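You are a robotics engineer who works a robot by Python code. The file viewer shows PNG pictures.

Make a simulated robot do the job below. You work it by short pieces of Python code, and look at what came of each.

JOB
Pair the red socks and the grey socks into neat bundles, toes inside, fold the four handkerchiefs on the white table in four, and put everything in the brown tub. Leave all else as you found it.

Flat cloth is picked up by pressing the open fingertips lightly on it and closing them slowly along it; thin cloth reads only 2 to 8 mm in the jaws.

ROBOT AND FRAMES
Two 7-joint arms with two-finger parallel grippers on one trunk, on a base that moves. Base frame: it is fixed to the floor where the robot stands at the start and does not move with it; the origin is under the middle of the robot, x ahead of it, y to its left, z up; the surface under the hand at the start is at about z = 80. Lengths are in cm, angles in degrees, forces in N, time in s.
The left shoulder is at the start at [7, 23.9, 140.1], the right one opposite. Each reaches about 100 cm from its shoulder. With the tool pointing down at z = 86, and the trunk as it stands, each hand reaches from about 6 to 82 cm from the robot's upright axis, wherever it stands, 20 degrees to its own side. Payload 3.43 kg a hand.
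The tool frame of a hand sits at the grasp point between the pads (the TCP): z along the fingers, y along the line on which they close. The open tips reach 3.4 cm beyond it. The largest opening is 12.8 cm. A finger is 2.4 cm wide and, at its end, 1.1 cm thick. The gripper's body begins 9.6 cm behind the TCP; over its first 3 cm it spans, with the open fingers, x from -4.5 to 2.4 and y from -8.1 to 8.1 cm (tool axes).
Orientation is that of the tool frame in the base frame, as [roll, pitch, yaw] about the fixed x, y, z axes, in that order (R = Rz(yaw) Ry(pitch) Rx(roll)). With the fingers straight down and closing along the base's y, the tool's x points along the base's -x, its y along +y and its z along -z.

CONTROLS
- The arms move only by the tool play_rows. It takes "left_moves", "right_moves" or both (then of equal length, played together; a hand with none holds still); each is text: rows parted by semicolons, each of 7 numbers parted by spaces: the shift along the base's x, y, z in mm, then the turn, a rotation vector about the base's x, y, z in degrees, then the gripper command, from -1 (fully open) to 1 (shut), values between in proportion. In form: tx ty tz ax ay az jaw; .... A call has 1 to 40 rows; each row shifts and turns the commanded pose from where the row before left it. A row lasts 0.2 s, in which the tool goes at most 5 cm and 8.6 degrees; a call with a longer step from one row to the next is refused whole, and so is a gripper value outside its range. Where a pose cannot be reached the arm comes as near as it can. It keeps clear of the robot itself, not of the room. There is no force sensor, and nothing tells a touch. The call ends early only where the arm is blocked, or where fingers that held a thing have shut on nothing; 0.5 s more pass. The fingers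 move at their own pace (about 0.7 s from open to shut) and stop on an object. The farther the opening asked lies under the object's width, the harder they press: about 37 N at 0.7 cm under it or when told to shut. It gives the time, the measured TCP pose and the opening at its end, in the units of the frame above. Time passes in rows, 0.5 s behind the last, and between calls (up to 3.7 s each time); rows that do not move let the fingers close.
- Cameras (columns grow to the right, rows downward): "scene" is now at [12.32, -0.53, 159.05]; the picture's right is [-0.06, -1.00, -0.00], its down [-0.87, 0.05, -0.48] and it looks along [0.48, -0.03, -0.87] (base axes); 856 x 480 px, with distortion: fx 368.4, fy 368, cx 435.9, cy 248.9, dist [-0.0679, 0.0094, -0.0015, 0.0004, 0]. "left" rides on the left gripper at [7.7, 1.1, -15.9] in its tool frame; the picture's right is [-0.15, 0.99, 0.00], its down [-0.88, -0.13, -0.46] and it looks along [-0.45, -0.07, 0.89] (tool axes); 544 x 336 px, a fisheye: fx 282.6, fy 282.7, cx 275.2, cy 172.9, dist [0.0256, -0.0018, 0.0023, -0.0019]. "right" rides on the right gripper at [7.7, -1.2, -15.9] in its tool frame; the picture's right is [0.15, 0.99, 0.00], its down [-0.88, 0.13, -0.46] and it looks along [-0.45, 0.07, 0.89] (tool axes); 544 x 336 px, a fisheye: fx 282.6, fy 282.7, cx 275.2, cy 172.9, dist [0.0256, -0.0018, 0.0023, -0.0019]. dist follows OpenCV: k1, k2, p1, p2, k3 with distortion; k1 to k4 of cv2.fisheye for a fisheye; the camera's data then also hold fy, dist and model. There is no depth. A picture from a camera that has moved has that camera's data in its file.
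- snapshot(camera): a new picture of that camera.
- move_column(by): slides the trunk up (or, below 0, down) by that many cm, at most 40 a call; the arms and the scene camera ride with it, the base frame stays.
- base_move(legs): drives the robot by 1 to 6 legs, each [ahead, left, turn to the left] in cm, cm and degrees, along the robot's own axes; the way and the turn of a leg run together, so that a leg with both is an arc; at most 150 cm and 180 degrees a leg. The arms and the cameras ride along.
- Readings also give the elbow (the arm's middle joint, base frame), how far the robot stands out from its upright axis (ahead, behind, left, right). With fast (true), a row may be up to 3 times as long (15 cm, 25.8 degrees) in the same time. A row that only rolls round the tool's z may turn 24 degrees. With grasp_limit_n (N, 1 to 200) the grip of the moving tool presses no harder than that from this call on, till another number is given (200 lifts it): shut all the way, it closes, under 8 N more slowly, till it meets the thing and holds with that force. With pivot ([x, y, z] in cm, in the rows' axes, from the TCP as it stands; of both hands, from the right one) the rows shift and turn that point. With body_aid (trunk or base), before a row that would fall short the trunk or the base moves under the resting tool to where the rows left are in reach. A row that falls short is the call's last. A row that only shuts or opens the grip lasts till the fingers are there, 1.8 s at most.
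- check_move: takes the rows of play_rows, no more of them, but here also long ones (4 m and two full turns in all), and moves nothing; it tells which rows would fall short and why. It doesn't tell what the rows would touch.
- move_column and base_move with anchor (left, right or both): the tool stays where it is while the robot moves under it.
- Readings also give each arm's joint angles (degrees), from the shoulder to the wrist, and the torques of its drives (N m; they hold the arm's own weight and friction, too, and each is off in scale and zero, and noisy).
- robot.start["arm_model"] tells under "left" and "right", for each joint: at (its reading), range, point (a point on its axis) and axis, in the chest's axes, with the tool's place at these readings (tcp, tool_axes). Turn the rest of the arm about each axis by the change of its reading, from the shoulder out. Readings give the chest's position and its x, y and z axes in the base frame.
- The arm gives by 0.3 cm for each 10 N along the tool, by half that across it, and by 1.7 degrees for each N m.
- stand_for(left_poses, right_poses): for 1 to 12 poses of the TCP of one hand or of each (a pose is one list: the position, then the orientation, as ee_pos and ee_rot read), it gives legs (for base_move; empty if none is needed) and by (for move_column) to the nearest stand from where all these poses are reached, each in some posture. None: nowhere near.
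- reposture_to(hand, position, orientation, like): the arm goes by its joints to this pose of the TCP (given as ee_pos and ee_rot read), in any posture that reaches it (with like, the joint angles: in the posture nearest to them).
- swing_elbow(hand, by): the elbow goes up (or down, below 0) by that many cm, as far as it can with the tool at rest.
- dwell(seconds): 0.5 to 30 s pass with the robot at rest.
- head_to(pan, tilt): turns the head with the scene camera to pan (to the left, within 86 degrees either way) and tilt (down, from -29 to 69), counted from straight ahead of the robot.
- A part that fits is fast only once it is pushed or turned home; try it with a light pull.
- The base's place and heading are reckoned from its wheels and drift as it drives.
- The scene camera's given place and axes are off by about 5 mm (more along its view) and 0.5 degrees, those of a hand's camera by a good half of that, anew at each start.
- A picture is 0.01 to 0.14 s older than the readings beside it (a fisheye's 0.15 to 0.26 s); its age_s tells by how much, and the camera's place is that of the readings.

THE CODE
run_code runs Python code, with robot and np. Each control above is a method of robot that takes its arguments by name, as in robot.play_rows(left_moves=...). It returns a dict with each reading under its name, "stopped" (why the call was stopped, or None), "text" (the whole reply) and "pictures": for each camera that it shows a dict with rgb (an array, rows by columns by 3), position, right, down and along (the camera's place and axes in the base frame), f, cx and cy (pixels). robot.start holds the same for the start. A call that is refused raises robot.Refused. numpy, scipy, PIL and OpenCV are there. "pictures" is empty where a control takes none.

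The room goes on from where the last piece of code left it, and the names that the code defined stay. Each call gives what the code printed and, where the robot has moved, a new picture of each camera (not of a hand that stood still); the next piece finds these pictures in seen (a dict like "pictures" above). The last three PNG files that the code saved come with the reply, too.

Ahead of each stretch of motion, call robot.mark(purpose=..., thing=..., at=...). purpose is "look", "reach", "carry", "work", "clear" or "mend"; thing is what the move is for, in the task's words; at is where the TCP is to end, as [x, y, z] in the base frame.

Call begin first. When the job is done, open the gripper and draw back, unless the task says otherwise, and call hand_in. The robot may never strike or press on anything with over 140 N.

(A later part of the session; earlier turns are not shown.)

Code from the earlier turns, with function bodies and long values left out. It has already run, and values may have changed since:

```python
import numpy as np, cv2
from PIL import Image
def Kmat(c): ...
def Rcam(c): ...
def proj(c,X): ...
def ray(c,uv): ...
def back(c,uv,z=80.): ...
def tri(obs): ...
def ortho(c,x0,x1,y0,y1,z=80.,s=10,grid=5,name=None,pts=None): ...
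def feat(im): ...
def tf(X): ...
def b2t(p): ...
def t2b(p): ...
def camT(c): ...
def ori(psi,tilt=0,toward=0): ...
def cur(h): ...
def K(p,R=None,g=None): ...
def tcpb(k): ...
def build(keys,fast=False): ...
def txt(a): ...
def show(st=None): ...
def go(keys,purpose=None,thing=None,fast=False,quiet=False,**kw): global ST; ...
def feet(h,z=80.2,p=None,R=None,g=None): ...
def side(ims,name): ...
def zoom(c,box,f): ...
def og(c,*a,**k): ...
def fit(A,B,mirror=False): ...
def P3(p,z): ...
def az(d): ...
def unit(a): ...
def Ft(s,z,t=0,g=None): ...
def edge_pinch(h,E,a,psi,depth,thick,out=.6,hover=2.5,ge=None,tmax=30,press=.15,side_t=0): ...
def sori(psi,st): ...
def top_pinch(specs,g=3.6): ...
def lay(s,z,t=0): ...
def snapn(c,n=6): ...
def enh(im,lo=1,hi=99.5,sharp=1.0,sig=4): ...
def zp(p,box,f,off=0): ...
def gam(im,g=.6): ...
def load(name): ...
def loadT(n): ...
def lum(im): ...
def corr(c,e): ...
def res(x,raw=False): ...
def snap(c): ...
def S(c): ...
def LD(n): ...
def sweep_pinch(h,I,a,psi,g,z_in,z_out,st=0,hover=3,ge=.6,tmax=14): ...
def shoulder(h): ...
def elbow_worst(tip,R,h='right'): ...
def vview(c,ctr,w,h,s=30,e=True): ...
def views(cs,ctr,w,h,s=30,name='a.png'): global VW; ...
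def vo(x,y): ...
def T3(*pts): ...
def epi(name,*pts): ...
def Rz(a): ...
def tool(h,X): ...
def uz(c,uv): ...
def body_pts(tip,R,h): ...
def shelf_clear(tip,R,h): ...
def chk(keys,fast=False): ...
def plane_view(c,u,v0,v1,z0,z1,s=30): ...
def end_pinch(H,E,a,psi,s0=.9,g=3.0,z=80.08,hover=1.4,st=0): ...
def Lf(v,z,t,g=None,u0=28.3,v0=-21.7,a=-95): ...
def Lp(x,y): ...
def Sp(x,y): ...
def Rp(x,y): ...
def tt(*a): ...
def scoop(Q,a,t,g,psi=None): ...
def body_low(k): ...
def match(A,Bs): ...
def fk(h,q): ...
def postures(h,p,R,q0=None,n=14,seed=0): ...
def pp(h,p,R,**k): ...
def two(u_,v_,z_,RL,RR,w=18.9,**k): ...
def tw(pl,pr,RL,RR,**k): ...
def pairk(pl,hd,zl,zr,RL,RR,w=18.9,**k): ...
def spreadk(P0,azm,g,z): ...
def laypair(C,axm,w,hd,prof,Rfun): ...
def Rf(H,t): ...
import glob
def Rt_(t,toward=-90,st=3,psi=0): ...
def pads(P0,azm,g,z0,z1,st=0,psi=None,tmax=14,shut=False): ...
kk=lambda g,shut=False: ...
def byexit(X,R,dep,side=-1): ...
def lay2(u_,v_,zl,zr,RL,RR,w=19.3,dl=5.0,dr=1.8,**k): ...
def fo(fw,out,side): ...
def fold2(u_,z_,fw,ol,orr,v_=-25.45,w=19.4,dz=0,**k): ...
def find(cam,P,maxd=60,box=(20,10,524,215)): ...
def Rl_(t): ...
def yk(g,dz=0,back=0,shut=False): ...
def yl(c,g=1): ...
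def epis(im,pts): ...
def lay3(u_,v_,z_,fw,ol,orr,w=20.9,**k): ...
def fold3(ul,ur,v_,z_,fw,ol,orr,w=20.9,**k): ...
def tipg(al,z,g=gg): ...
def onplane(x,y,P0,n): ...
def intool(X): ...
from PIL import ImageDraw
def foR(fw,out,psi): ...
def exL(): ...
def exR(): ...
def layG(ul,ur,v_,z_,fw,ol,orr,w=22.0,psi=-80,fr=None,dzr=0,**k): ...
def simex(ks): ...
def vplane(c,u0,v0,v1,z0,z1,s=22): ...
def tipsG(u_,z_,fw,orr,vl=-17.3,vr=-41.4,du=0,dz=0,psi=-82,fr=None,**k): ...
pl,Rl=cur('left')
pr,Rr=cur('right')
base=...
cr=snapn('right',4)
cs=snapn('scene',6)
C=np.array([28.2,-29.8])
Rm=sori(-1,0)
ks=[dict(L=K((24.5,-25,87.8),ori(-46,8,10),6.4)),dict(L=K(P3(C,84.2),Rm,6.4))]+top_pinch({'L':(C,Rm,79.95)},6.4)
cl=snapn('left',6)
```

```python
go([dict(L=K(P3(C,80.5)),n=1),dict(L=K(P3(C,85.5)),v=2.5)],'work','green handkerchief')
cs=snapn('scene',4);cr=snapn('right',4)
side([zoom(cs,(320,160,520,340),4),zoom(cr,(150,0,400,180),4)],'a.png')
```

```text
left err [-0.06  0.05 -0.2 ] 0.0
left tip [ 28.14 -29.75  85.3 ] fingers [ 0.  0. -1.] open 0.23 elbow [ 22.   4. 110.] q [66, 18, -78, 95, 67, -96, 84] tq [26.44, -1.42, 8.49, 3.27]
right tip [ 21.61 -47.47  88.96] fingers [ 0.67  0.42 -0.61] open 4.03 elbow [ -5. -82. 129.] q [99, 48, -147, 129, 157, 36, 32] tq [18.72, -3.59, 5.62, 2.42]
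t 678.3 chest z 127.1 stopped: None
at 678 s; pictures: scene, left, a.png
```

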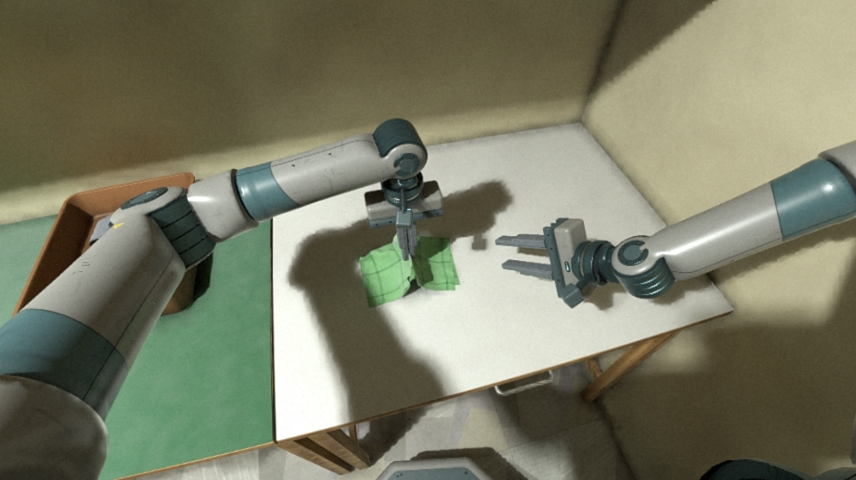

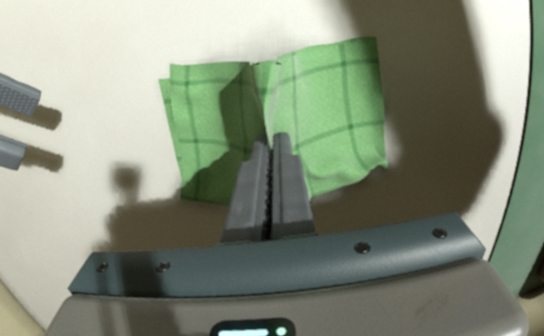

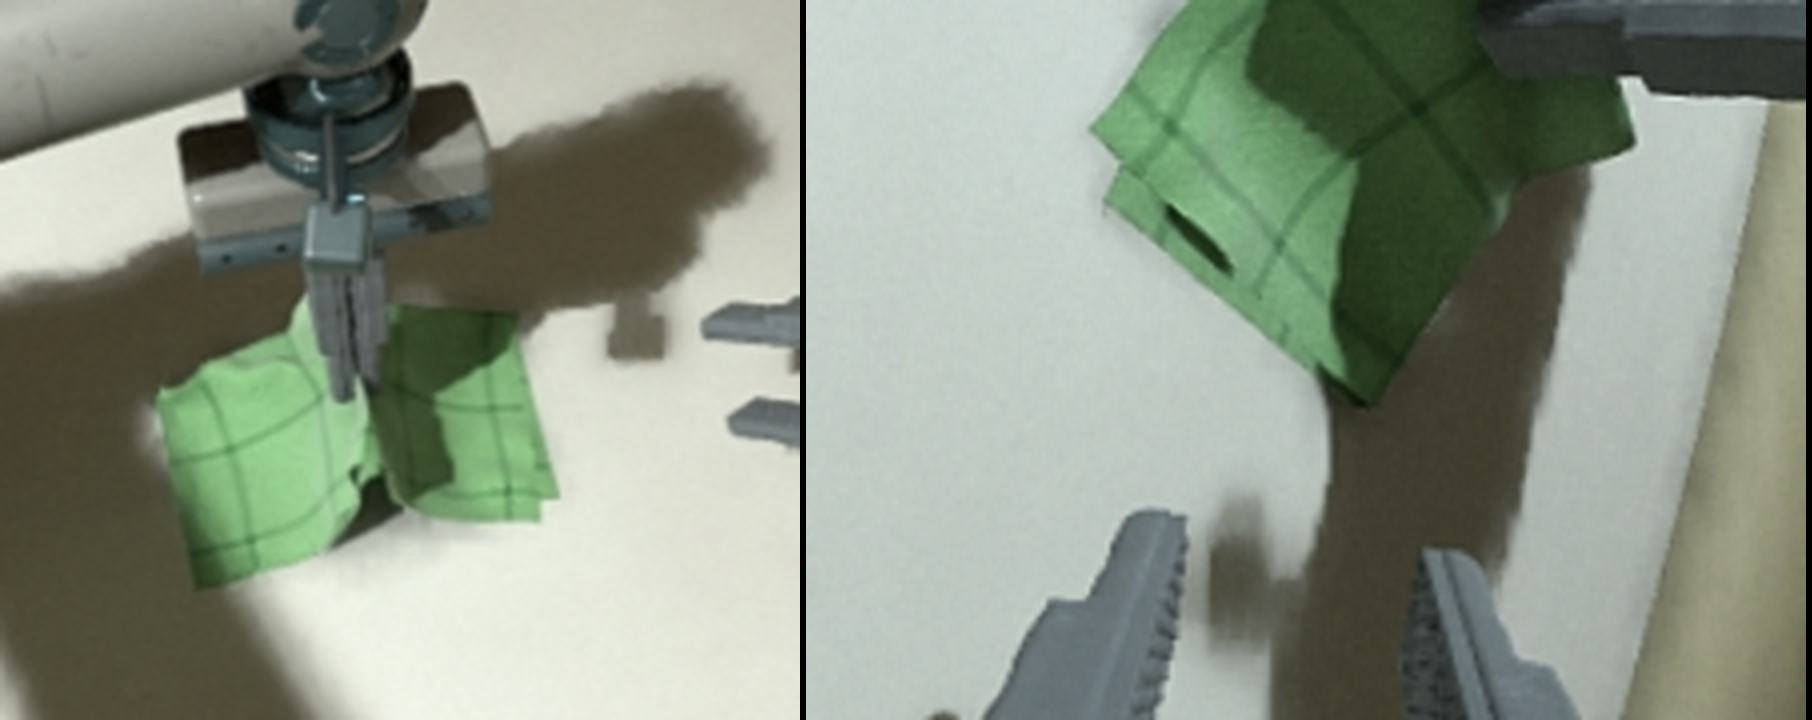

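```python
cl=snapn('left',10);cs=snapn('scene',12)
views([cs,cl],(25,-29.8,83.5),14,14,s=58,name='a.png')
```

```text
at 678 s; pictures: a.png
```

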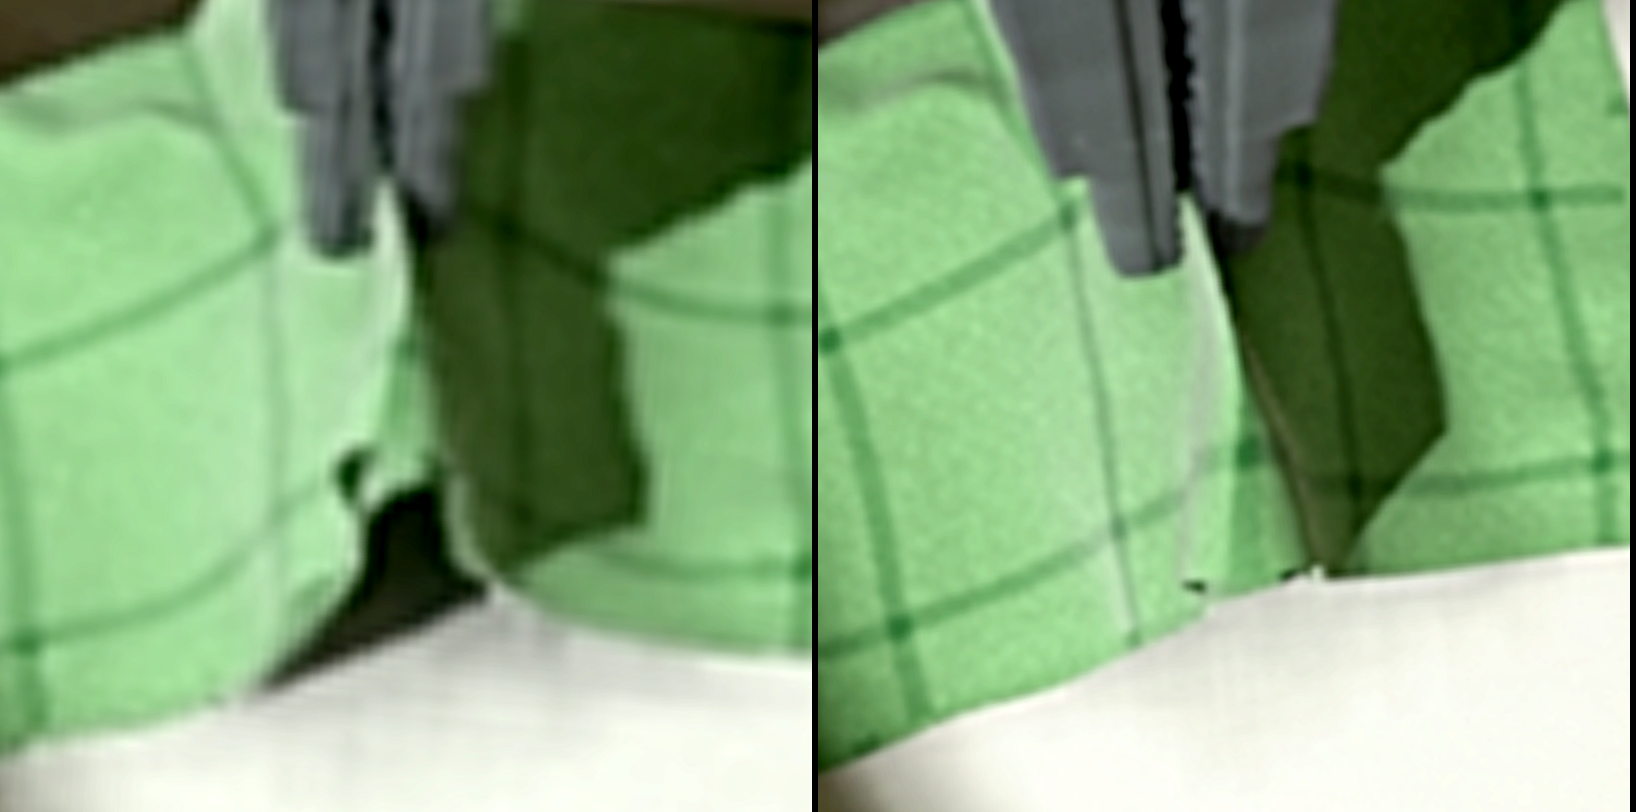

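```python
go([dict(L=K(P3(C,91)),v=2.5),dict(L=K(P3(C+[.5,1.5],97)),v=3)],'work','green handkerchief')
cs=snapn('scene',8);cr=snapn('right',6);cl=snapn('left',6)
views([cs,cl,cr],(27,-28.3,92),20,22,s=27,name='a.png')
```

```text
left err [ 0.04 -0.03  0.02] 0.1
left tip [ 28.74 -28.33  97.02] fingers [ 0.  0. -1.] open 0.23 elbow [ 24.   5. 118.] q [77, 20, -76, 100, 79, -101, 88] tq [27.27, -0.22, 9.15, 1.42]
right tip [ 21.61 -47.46  88.96] fingers [ 0.67  0.42 -0.61] open 4.03 elbow [ -5. -82. 129.] q [99, 48, -147, 129, 157, 36, 32] tq [18.77, -2.9, 5.55, 2.34]
t 680.0 chest z 127.05 stopped: None
at 681 s; pictures: scene, left, a.png
```

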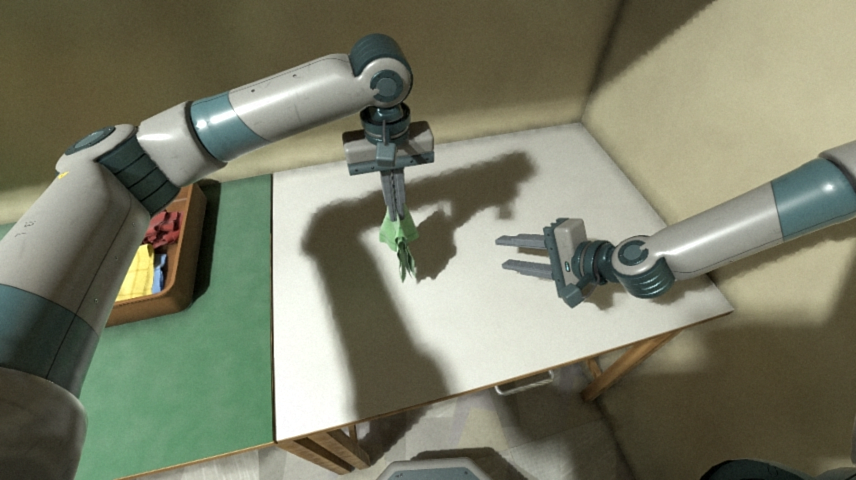

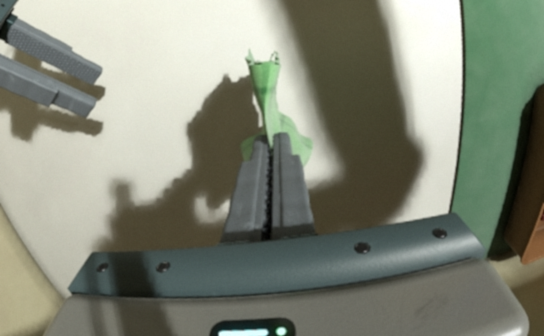

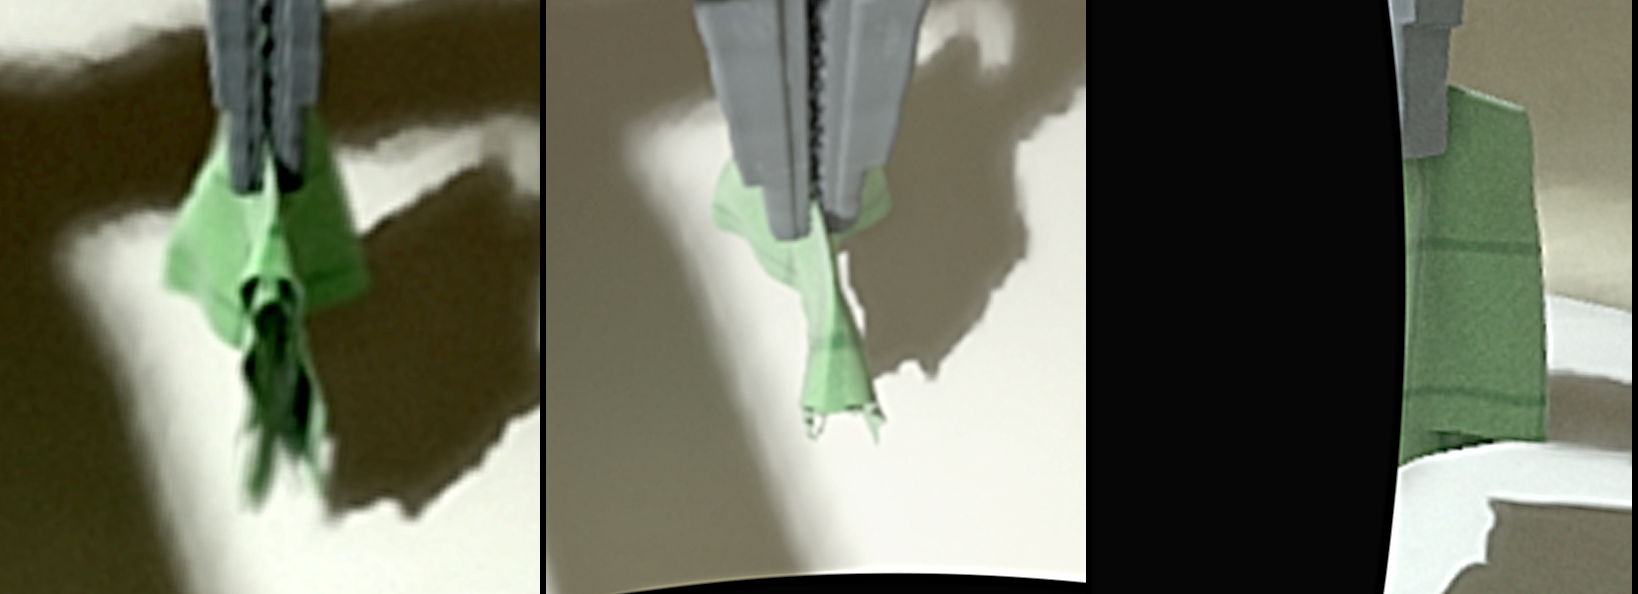

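```python
ks=[dict(L=K((31.8,-15,100.5),sori(-1,1)),v=4),dict(L=K((36,3,102),sori(0,2)),v=4.2),dict(L=K((38.7,24,101.8),sori(0,3)),v=4),dict(L=K((39.3,37,100),Rl_(0)),v=3),dict(L=K((39.3,41.6,97.5),Rl_(0)),v=1.6)]
if chk(ks): go(ks,'carry','green handkerchief')
cs=snapn('scene',6);cl=snapn('left',6)
side([zoom(cs,(0,130,260,350),3.5),zoom(cl,(100,0,420,240),3)],'a.png')
```

```text
left shelf clearance 6.5
24 rows: every row is in reach
left err [-0.03  0.04  0.12] 0.0
left tip [39.27 41.64 97.62] fingers [ 0.05 -0.   -1.  ] open 0.23 elbow [  4.  39. 124.] q [74, 75, -70, 65, 85, -88, 0] tq [15.77, 8.11, 8.36, 0.69]
right tip [ 21.65 -47.29  88.99] fingers [ 0.67  0.42 -0.61] open 4.03 elbow [ -5. -82. 129.] q [99, 48, -147, 129, 157, 35, 32] tq [18.77, -4.03, 5.65, 2.33]
t 687.5 chest z 127.02 stopped: None
at 688 s; pictures: scene, left, a.png
```

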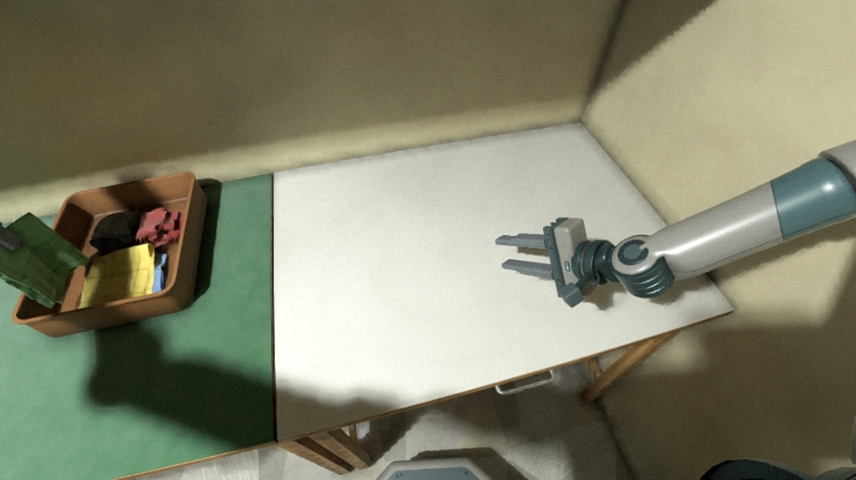

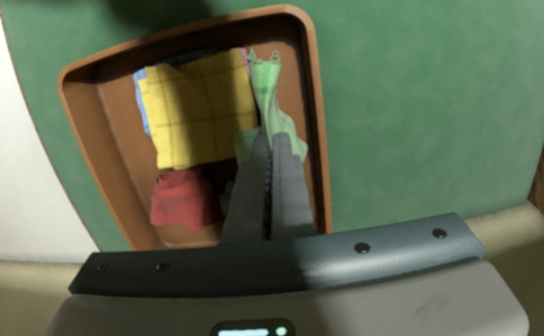

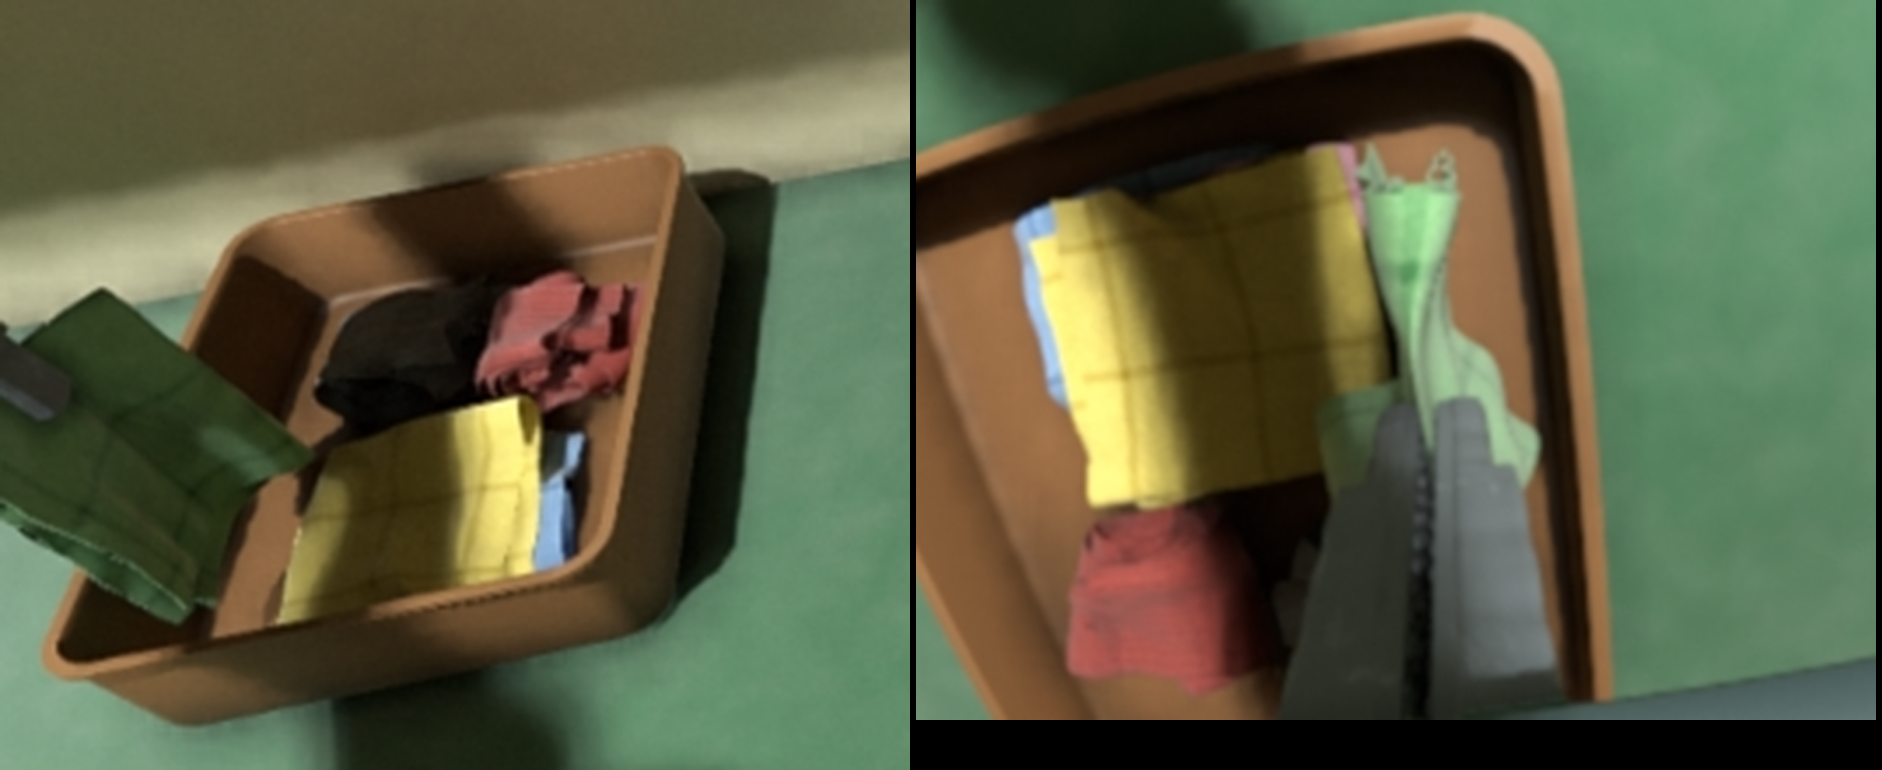

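```python
U=39.2
ks=[dict(L=K((U,42.3,95.3),Rl_(0)),v=1.8),dict(L=K((U,42.2,93),Rl_(0)),v=1.4),dict(L=K((U,38.8,91.7),Rl_(4)),v=1.6),dict(L=K((U,34.4,89.8),Rl_(11)),v=1.8),dict(L=K((U,30.7,87.5),Rl_(19)),v=1.8),dict(L=K((U,28.1,86.0),Rl_(25)),v=1.4)]
if chk(ks): go(ks,'carry','green handkerchief')
cs=snapn('scene',4);cl=snapn('left',4)
side([zoom(cs,(0,130,260,350),3.5),zoom(cl,(140,0,460,240),3)],'a.png')
```

```text
16 rows: every row is in reach
left err [ 0.02 -0.05 -0.01] 0.4
left tip [39.22 28.05 85.99] fingers [ 0.05  0.42 -0.91] open 0.23 elbow [  9.  34. 119.] q [66, 64, -81, 88, 58, -90, 38] tq [19.1, 8.51, 8.3, 1.34]
right tip [ 21.64 -47.32  88.98] fingers [ 0.67  0.42 -0.61] open 4.03 elbow [ -5. -82. 129.] q [99, 48, -147, 129, 157, 36, 32] tq [18.46, -3.52, 5.9, 2.24]
t 691.8 chest z 127.08 stopped: None
at 692 s; pictures: scene, left, a.png
```

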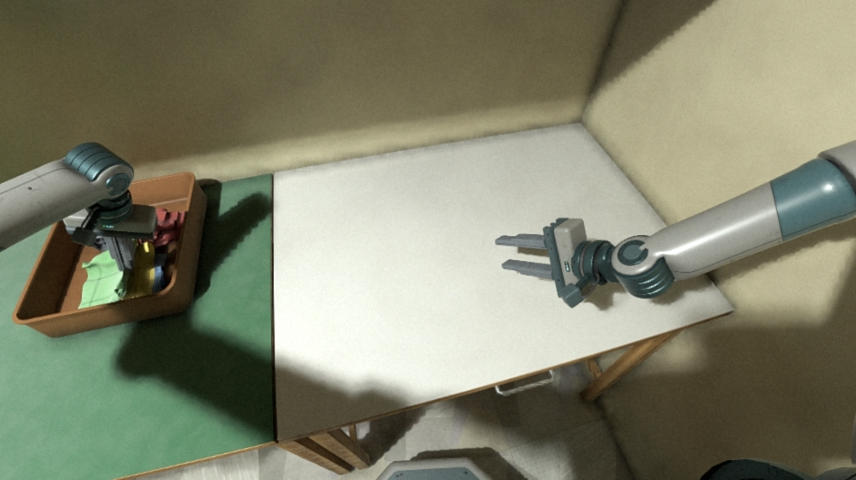

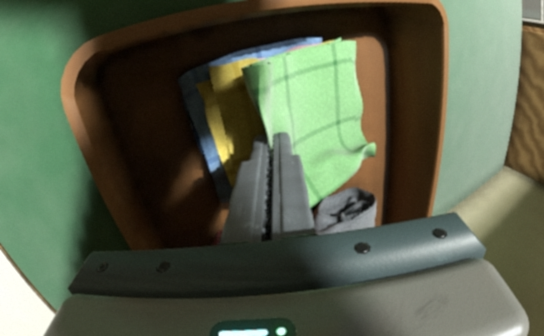

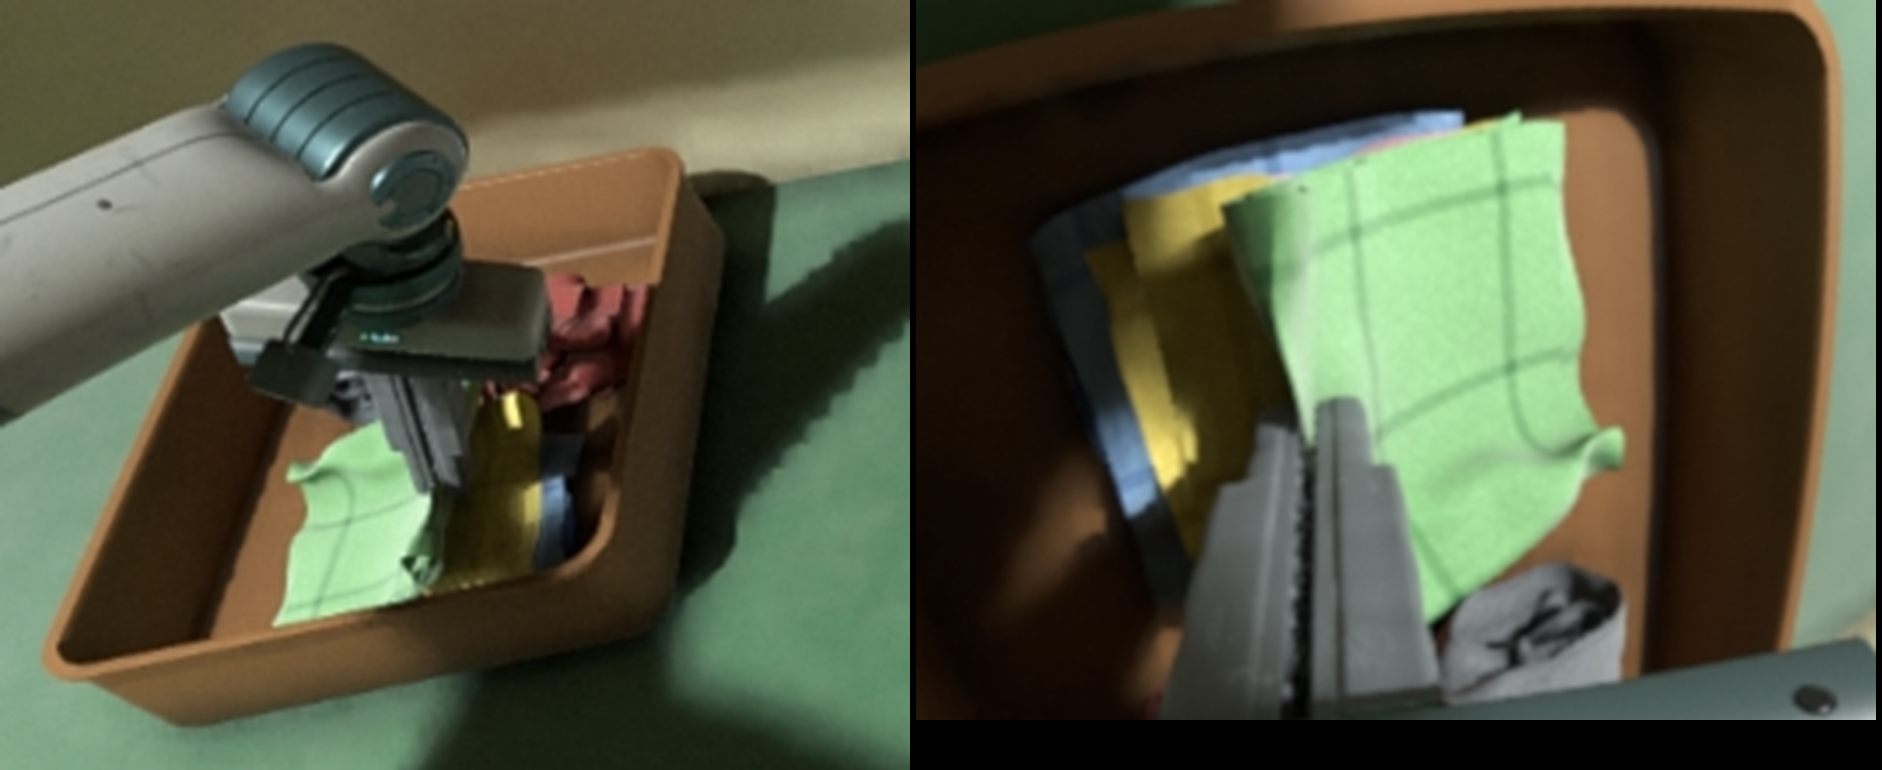

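```python
cs=snapn('scene',10);cl=snapn('left',10)
views([cs,cl],(41,36,84.5),16,16,s=50,name='a.png')
side([og(cl,28,52,20,47,z=84.5,s=30)],'b.png')
```

```text
at 692 s; pictures: a.png, b.png
```

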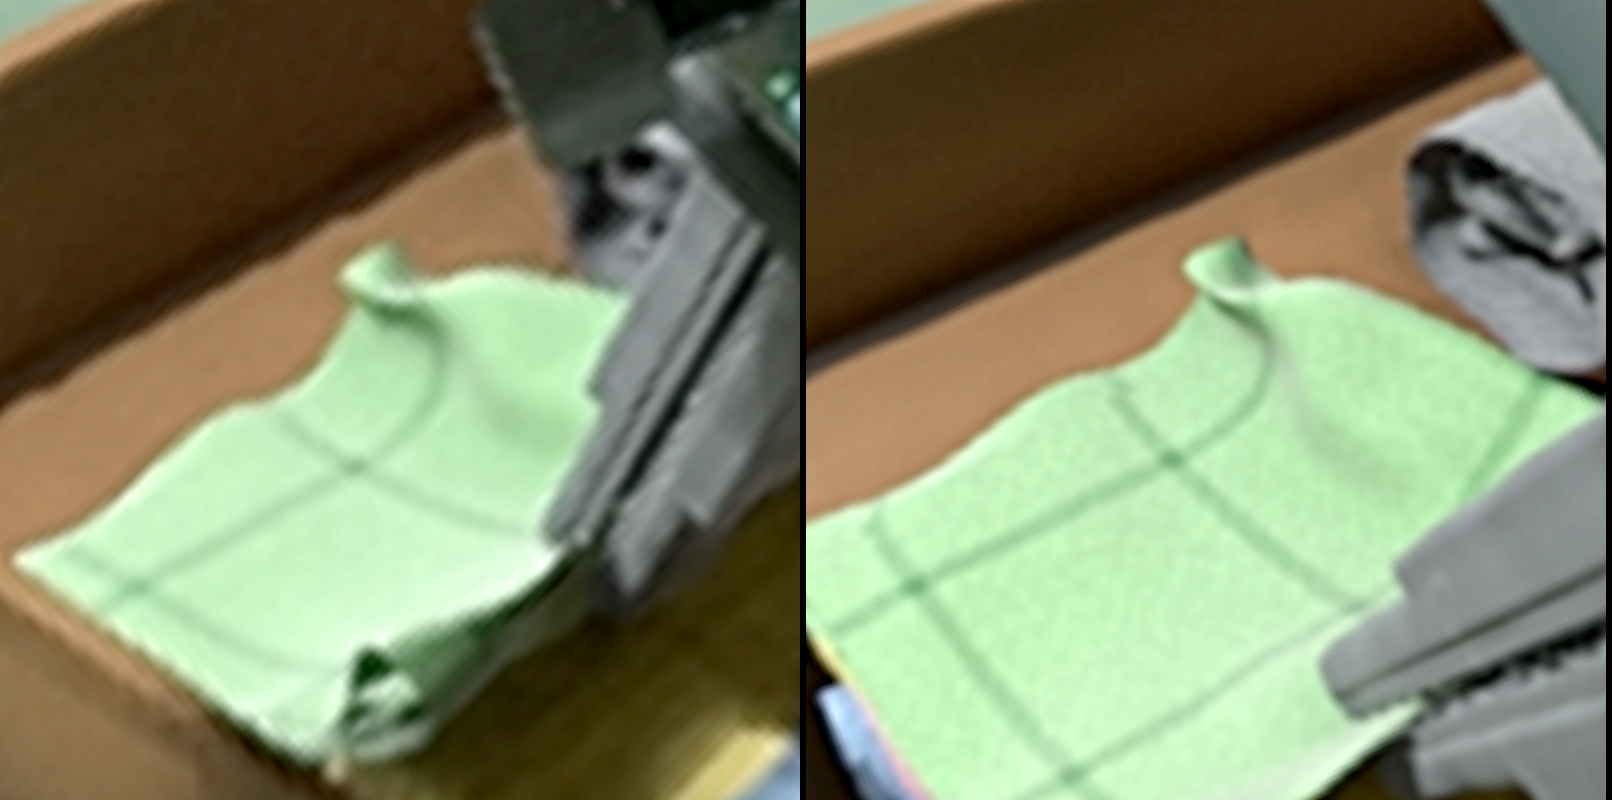

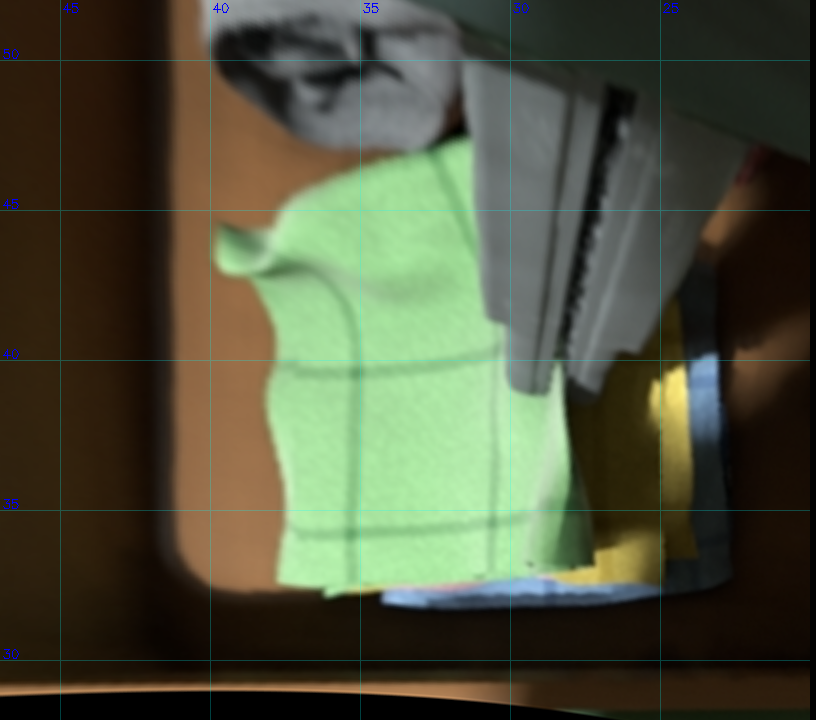

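```python
print('curl top');T3((388,245),(1240,238));T3((342,272),(1184,265));T3((415,293),(1258,290))
print('cross');T3((356,467),(1171,459));T3((136,589),(917,585))
match([(480,268),(540,272),(600,290)],[(1280,280),(1330,277),(1380,290),(1450,322),(1540,375)])
```

```text
curl top
[44.6 39.9 84.4] [0.8, 1.3]
[42.6 39.3 85. ] [0.7, 1.2]
[43.9 38.3 84.4] [0.9, 1.7]
cross
[40.3 36.4 82.9] [0.6, 1.2]
[34.5 36.6 82.8] [0.7, 1.3]
(480, 268) [1298.  279.] [43.02 35.8  86.84] 0.0
(540, 272) [1362.  285.] [44.33 35.39 86.29] 0.0
(600, 290) [1418.  307.] [45.25 34.63 85.78] 0.37
at 692 s; pictures: none, as the robot has not moved
```

```python
ks=[dict(L=K((U,27.5,85.5),Rl_(27)),n=2),dict(L=K((U,26.5,85.8),Rl_(27),2.8),n=3),dict(L=K((U,24.5,87.4),Rl_(25),2.8),n=2),dict(L=K((U-.5,23.8,91),Rl_(18),2.8),v=2.5),dict(L=K((U-2,24,97),Rl_(4),4),v=3)]
if chk(ks): go(ks,'clear','green handkerchief')
cs=snapn('scene',8);cl=snapn('left',8)
side([zoom(cs,(0,130,260,350),3.5),zoom(cl,(180,0,500,240),3)],'a.png')
```

```text
12 rows: every row is in reach
left err [ 0.05 -0.   -0.03] 0.1
left tip [37.25 24.   96.97] fingers [ 0.05  0.07 -1.  ] open 3.96 elbow [  5.  38. 123.] q [72, 73, -71, 95, 80, -91, 32] tq [17.61, 6.31, 9.18, 0.0]
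right tip [ 21.65 -47.32  88.97] fingers [ 0.67  0.42 -0.61] open 4.03 elbow [ -5. -82. 129.] q [99, 48, -147, 129, 157, 35, 32] tq [19.07, -3.83, 5.85, 2.38]
t 694.8 chest z 127.11 stopped: None
at 695 s; pictures: scene, left, a.png
```

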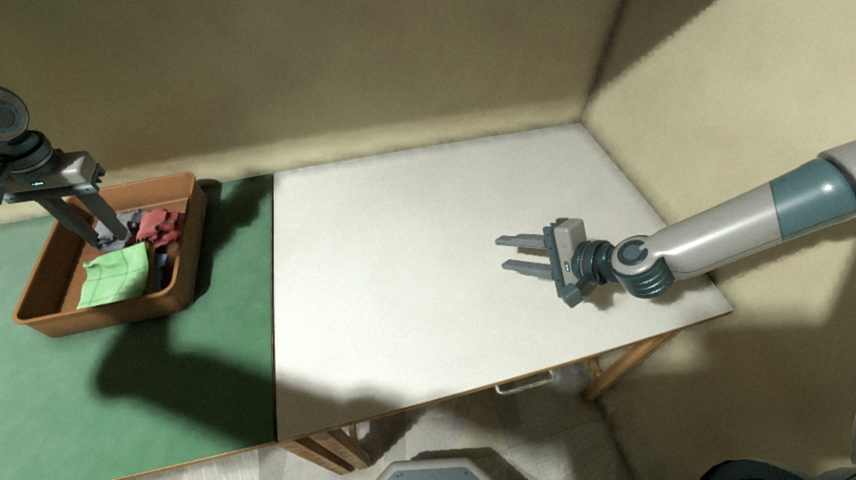

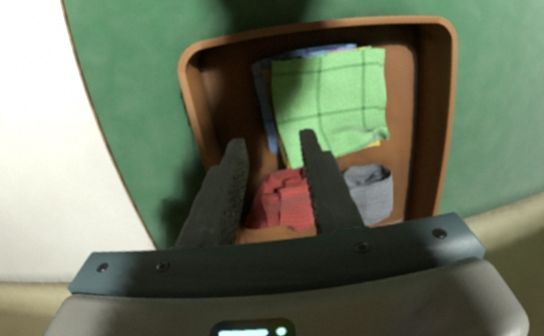

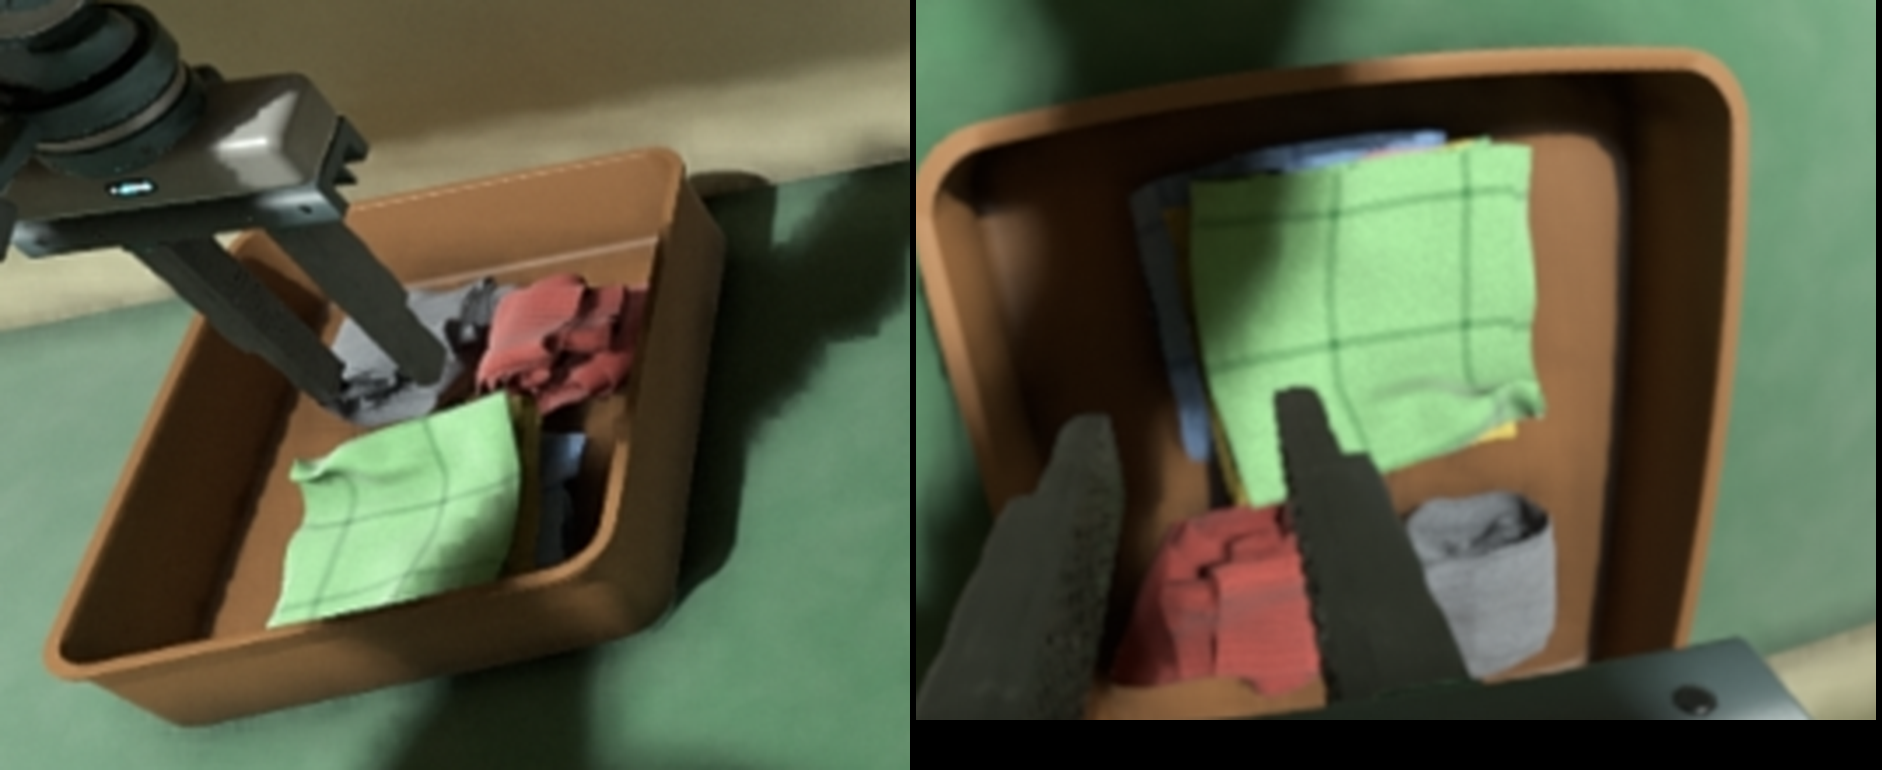

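```python
cs=snapn('scene',12);cl=snapn('left',12)
views([cs,cl],(39.5,33,84),20,20,s=41,name='a.png')
```

```text
at 695 s; pictures: a.png
```

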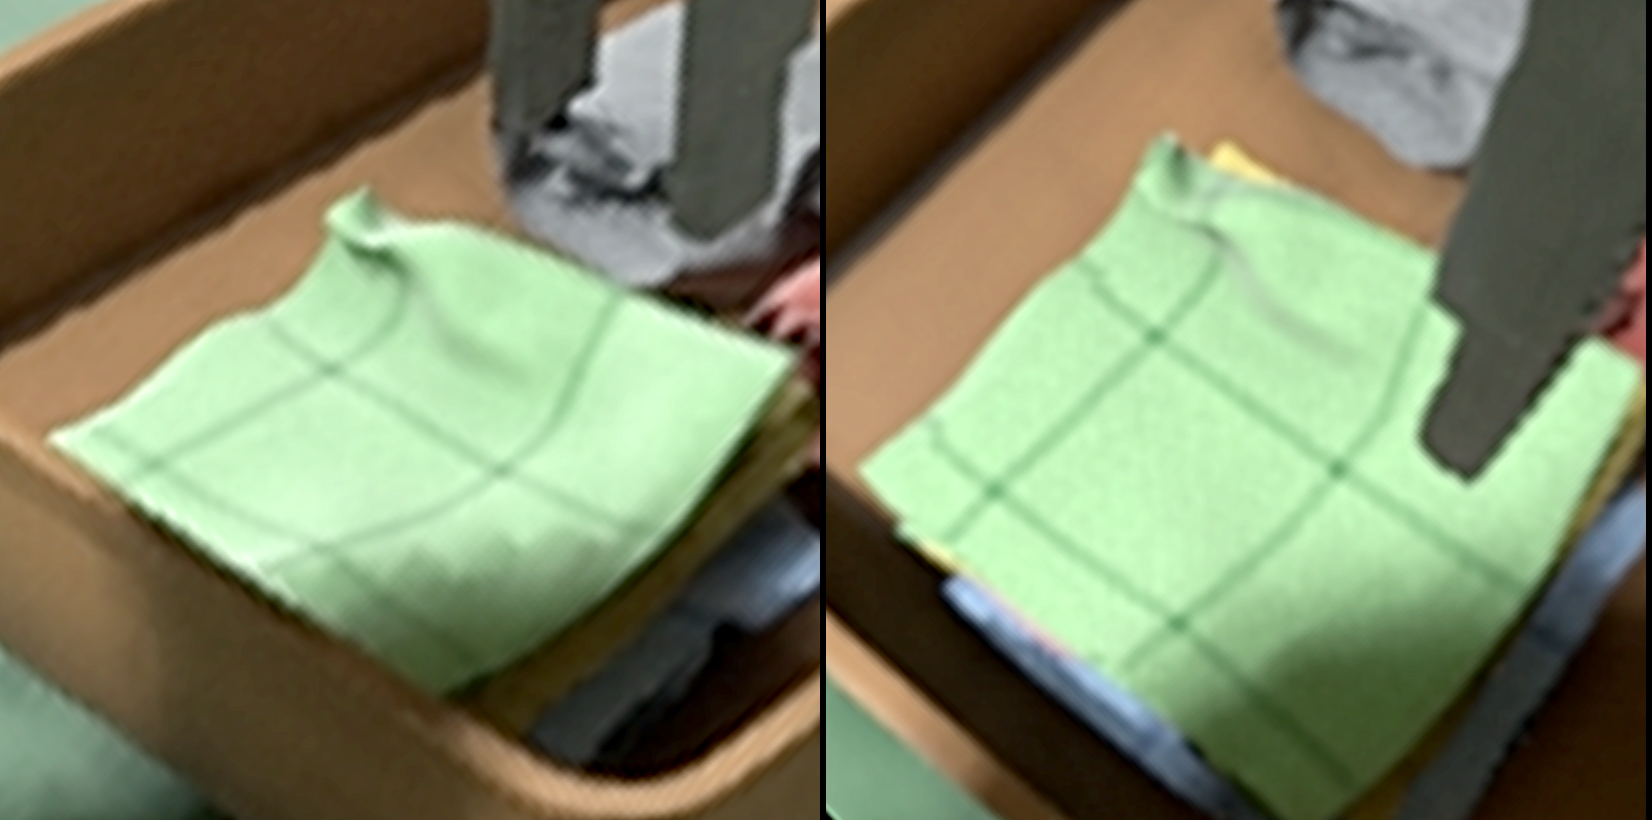

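```python
for n,a,b in[('near-left',(50,437),(860,470)),('far-left curl',(366,187),(1168,132)),('curl2',(326,218),(1135,185)),('far-right',(797,348),(1641,368)),('c1',(151,466),(995,490)),('c2',(332,370),(1155,337)),('c3',(501,470),(1339,469)),('c4',(322,545),(1181,624)),('far edge line',(620,293),(1428,285)),('fold line',(652,535),(1525,592)),('near fold line',(490,672),(1355,787))]:
    print(n,end=' ');T3(a,b)
match([(420,220),(470,226),(520,245),(570,268)],[(1200,165),(1240,178),(1300,190),(1370,222),(1432,255)])
```

```text
near-left [32.7 38.9 83.7] [1.3, 1.8]
far-left curl [43.8 38.8 85.6] [0.3, 0.4]
curl2 [42.  38.3 85.8] [0.4, 0.6]
far-right [45.2 25.8 86.7] [0.2, 0.4]
c1 [34.3 36.5 83.2] [0.7, 1.0]
c2 [40.  36.2 83.2] [0.4, 0.5]
c3 [40.  30.3 83.4] [0.4, 0.7]
c4 [34.4 30.6 84.1] [0.8, 1.1]
far edge line [44.4 30.8 86.1] [0.9, 1.5]
fold line [39.7 25.  84.7] [0.9, 1.7]
near fold line [34.3 25.3 83.7] [0.3, 0.4]
(420, 220) [1222.  172.] [43.85 37.   85.45] 0.0
(470, 226) [1273.  185.] [44.24 35.65 85.75] 0.37
(520, 245) [1325.  202.] [44.79 34.43 85.51] 0.28
(570, 268) [1381.  228.] [45.08 32.93 85.43] 0.1
at 695 s; pictures: none, as the robot has not moved
```

```python
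res=find('left',np.array((53,30,84.)),maxd=48,box=(20,10,524,235))
print([(n,np.round(c['position'])) for n,c in res])
sel=[c for n,c in res][-3:]
views([cs,cl]+sel[:1],(54,30,83),24,20,s=23,name='a.png')
```

```text
[('080_left', array([42., 33., 98.])), ('829_left', array([ 30.,  23., 113.])), ('863_left', array([ 31.,  31., 115.])), ('1044_left', array([ 30.,  43., 113.])), ('1054_left', array([ 30.,  28., 115.])), ('1243_left', array([ 30.,  25., 118.])), ('1277_left', array([ 28.,  40., 115.])), ('1680_left', array([ 30.,  43., 117.])), ('1754_left', array([ 28.,  24., 116.]))]
at 695 s; pictures: a.png
```

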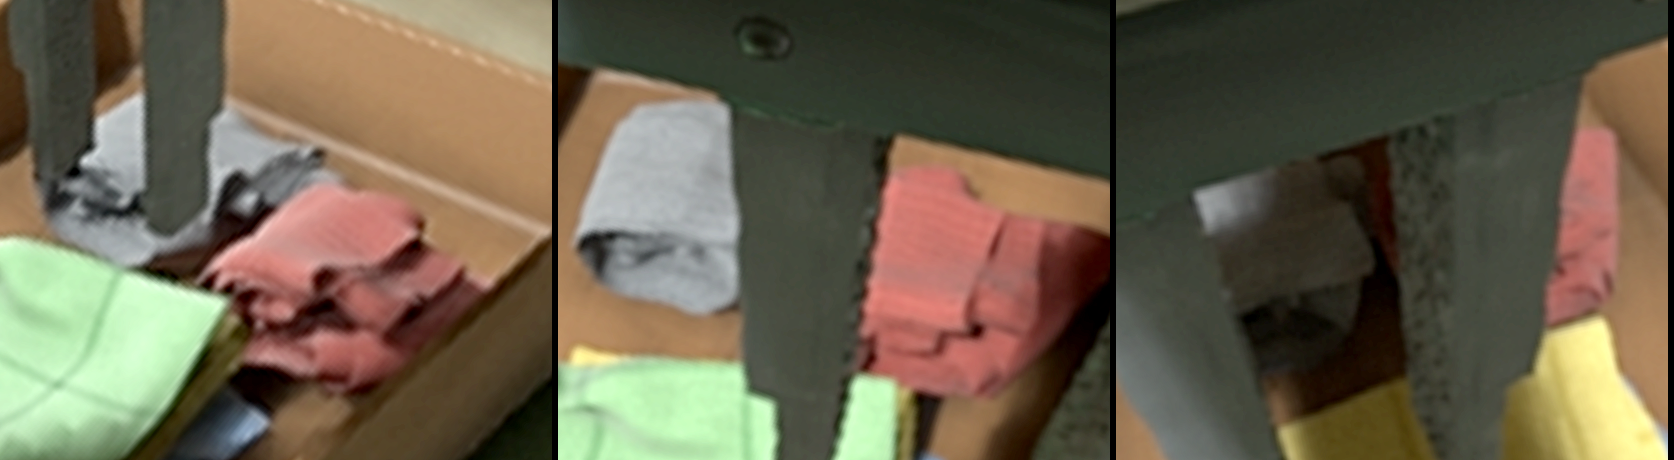

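```python
fs=sorted(glob.glob('pics/*_scene.png'),key=lambda s:int(s[5:].split('_')[0]))
print(len(fs),[f[5:].split('_')[0] for f in fs[:140]])
```

```text
675 ['000', '001', '003', '005', '008', '009', '012', '014', '016', '019', '022', '023', '025', '026', '030', '034', '038', '040', '044', '047', '051', '054', '056', '060', '064', '065', '069', '070', '074', '075', '079', '080', '083', '084', '089', '093', '094', '097', '100', '101', '104', '105', '108', '110', '115', '118', '119', '123', '125', '129', '130', '133', '135', '139', '143', '146', '148', '153', '154', '158', '159', '166', '167', '168', '169', '170', '171', '180', '181', '182', '183', '184', '185', '186', '194', '195', '196', '197', '198', '199', '200', '204', '208', '209', '218', '219', '220', '221', '222', '223', '224', '234', '240', '241', '242', '243', '246', '247', '248', '251', '255', '256', '259', '260', '261', '262', '263', '264', '265', '278', '279', '280', '281', '286', '289', '290', '291', '295', '297', '298', '299', '303', '308', '309', '310', '314', '321', '322', '323', '327', '330', '331', '332', '334', '335', '336', '342', '345', '346', '347']
at 695 s; pictures: none, as the robot has not moved
```

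```python
def sheet(names,box,f,cols,name):
    ims=[]
    for n in names:
        im=Image.open('pics/%s_scene.png'%n).convert('RGB').crop(box);im=im.resize((int(im.width*f),int(im.height*f)),Image.LANCZOS)
        ImageDraw.Draw(im).text((3,3),n,fill='yellow');ims.append(np.array(im))
    while len(ims)%cols: ims.append(np.zeros_like(ims[0]))
    Image.fromarray(np.vstack([np.hstack(ims[i:i+cols]) for i in range(0,len(ims),cols)])).save(name)
N=[f[5:].split('_')[0] for f in fs]
sheet(N[4:64:2],(150,100,750,420),.55,5,'a.png')
sheet(N[64:184:4],(150,100,750,420),.55,5,'b.png')
```

```text
at 695 s; pictures: a.png, b.png
```

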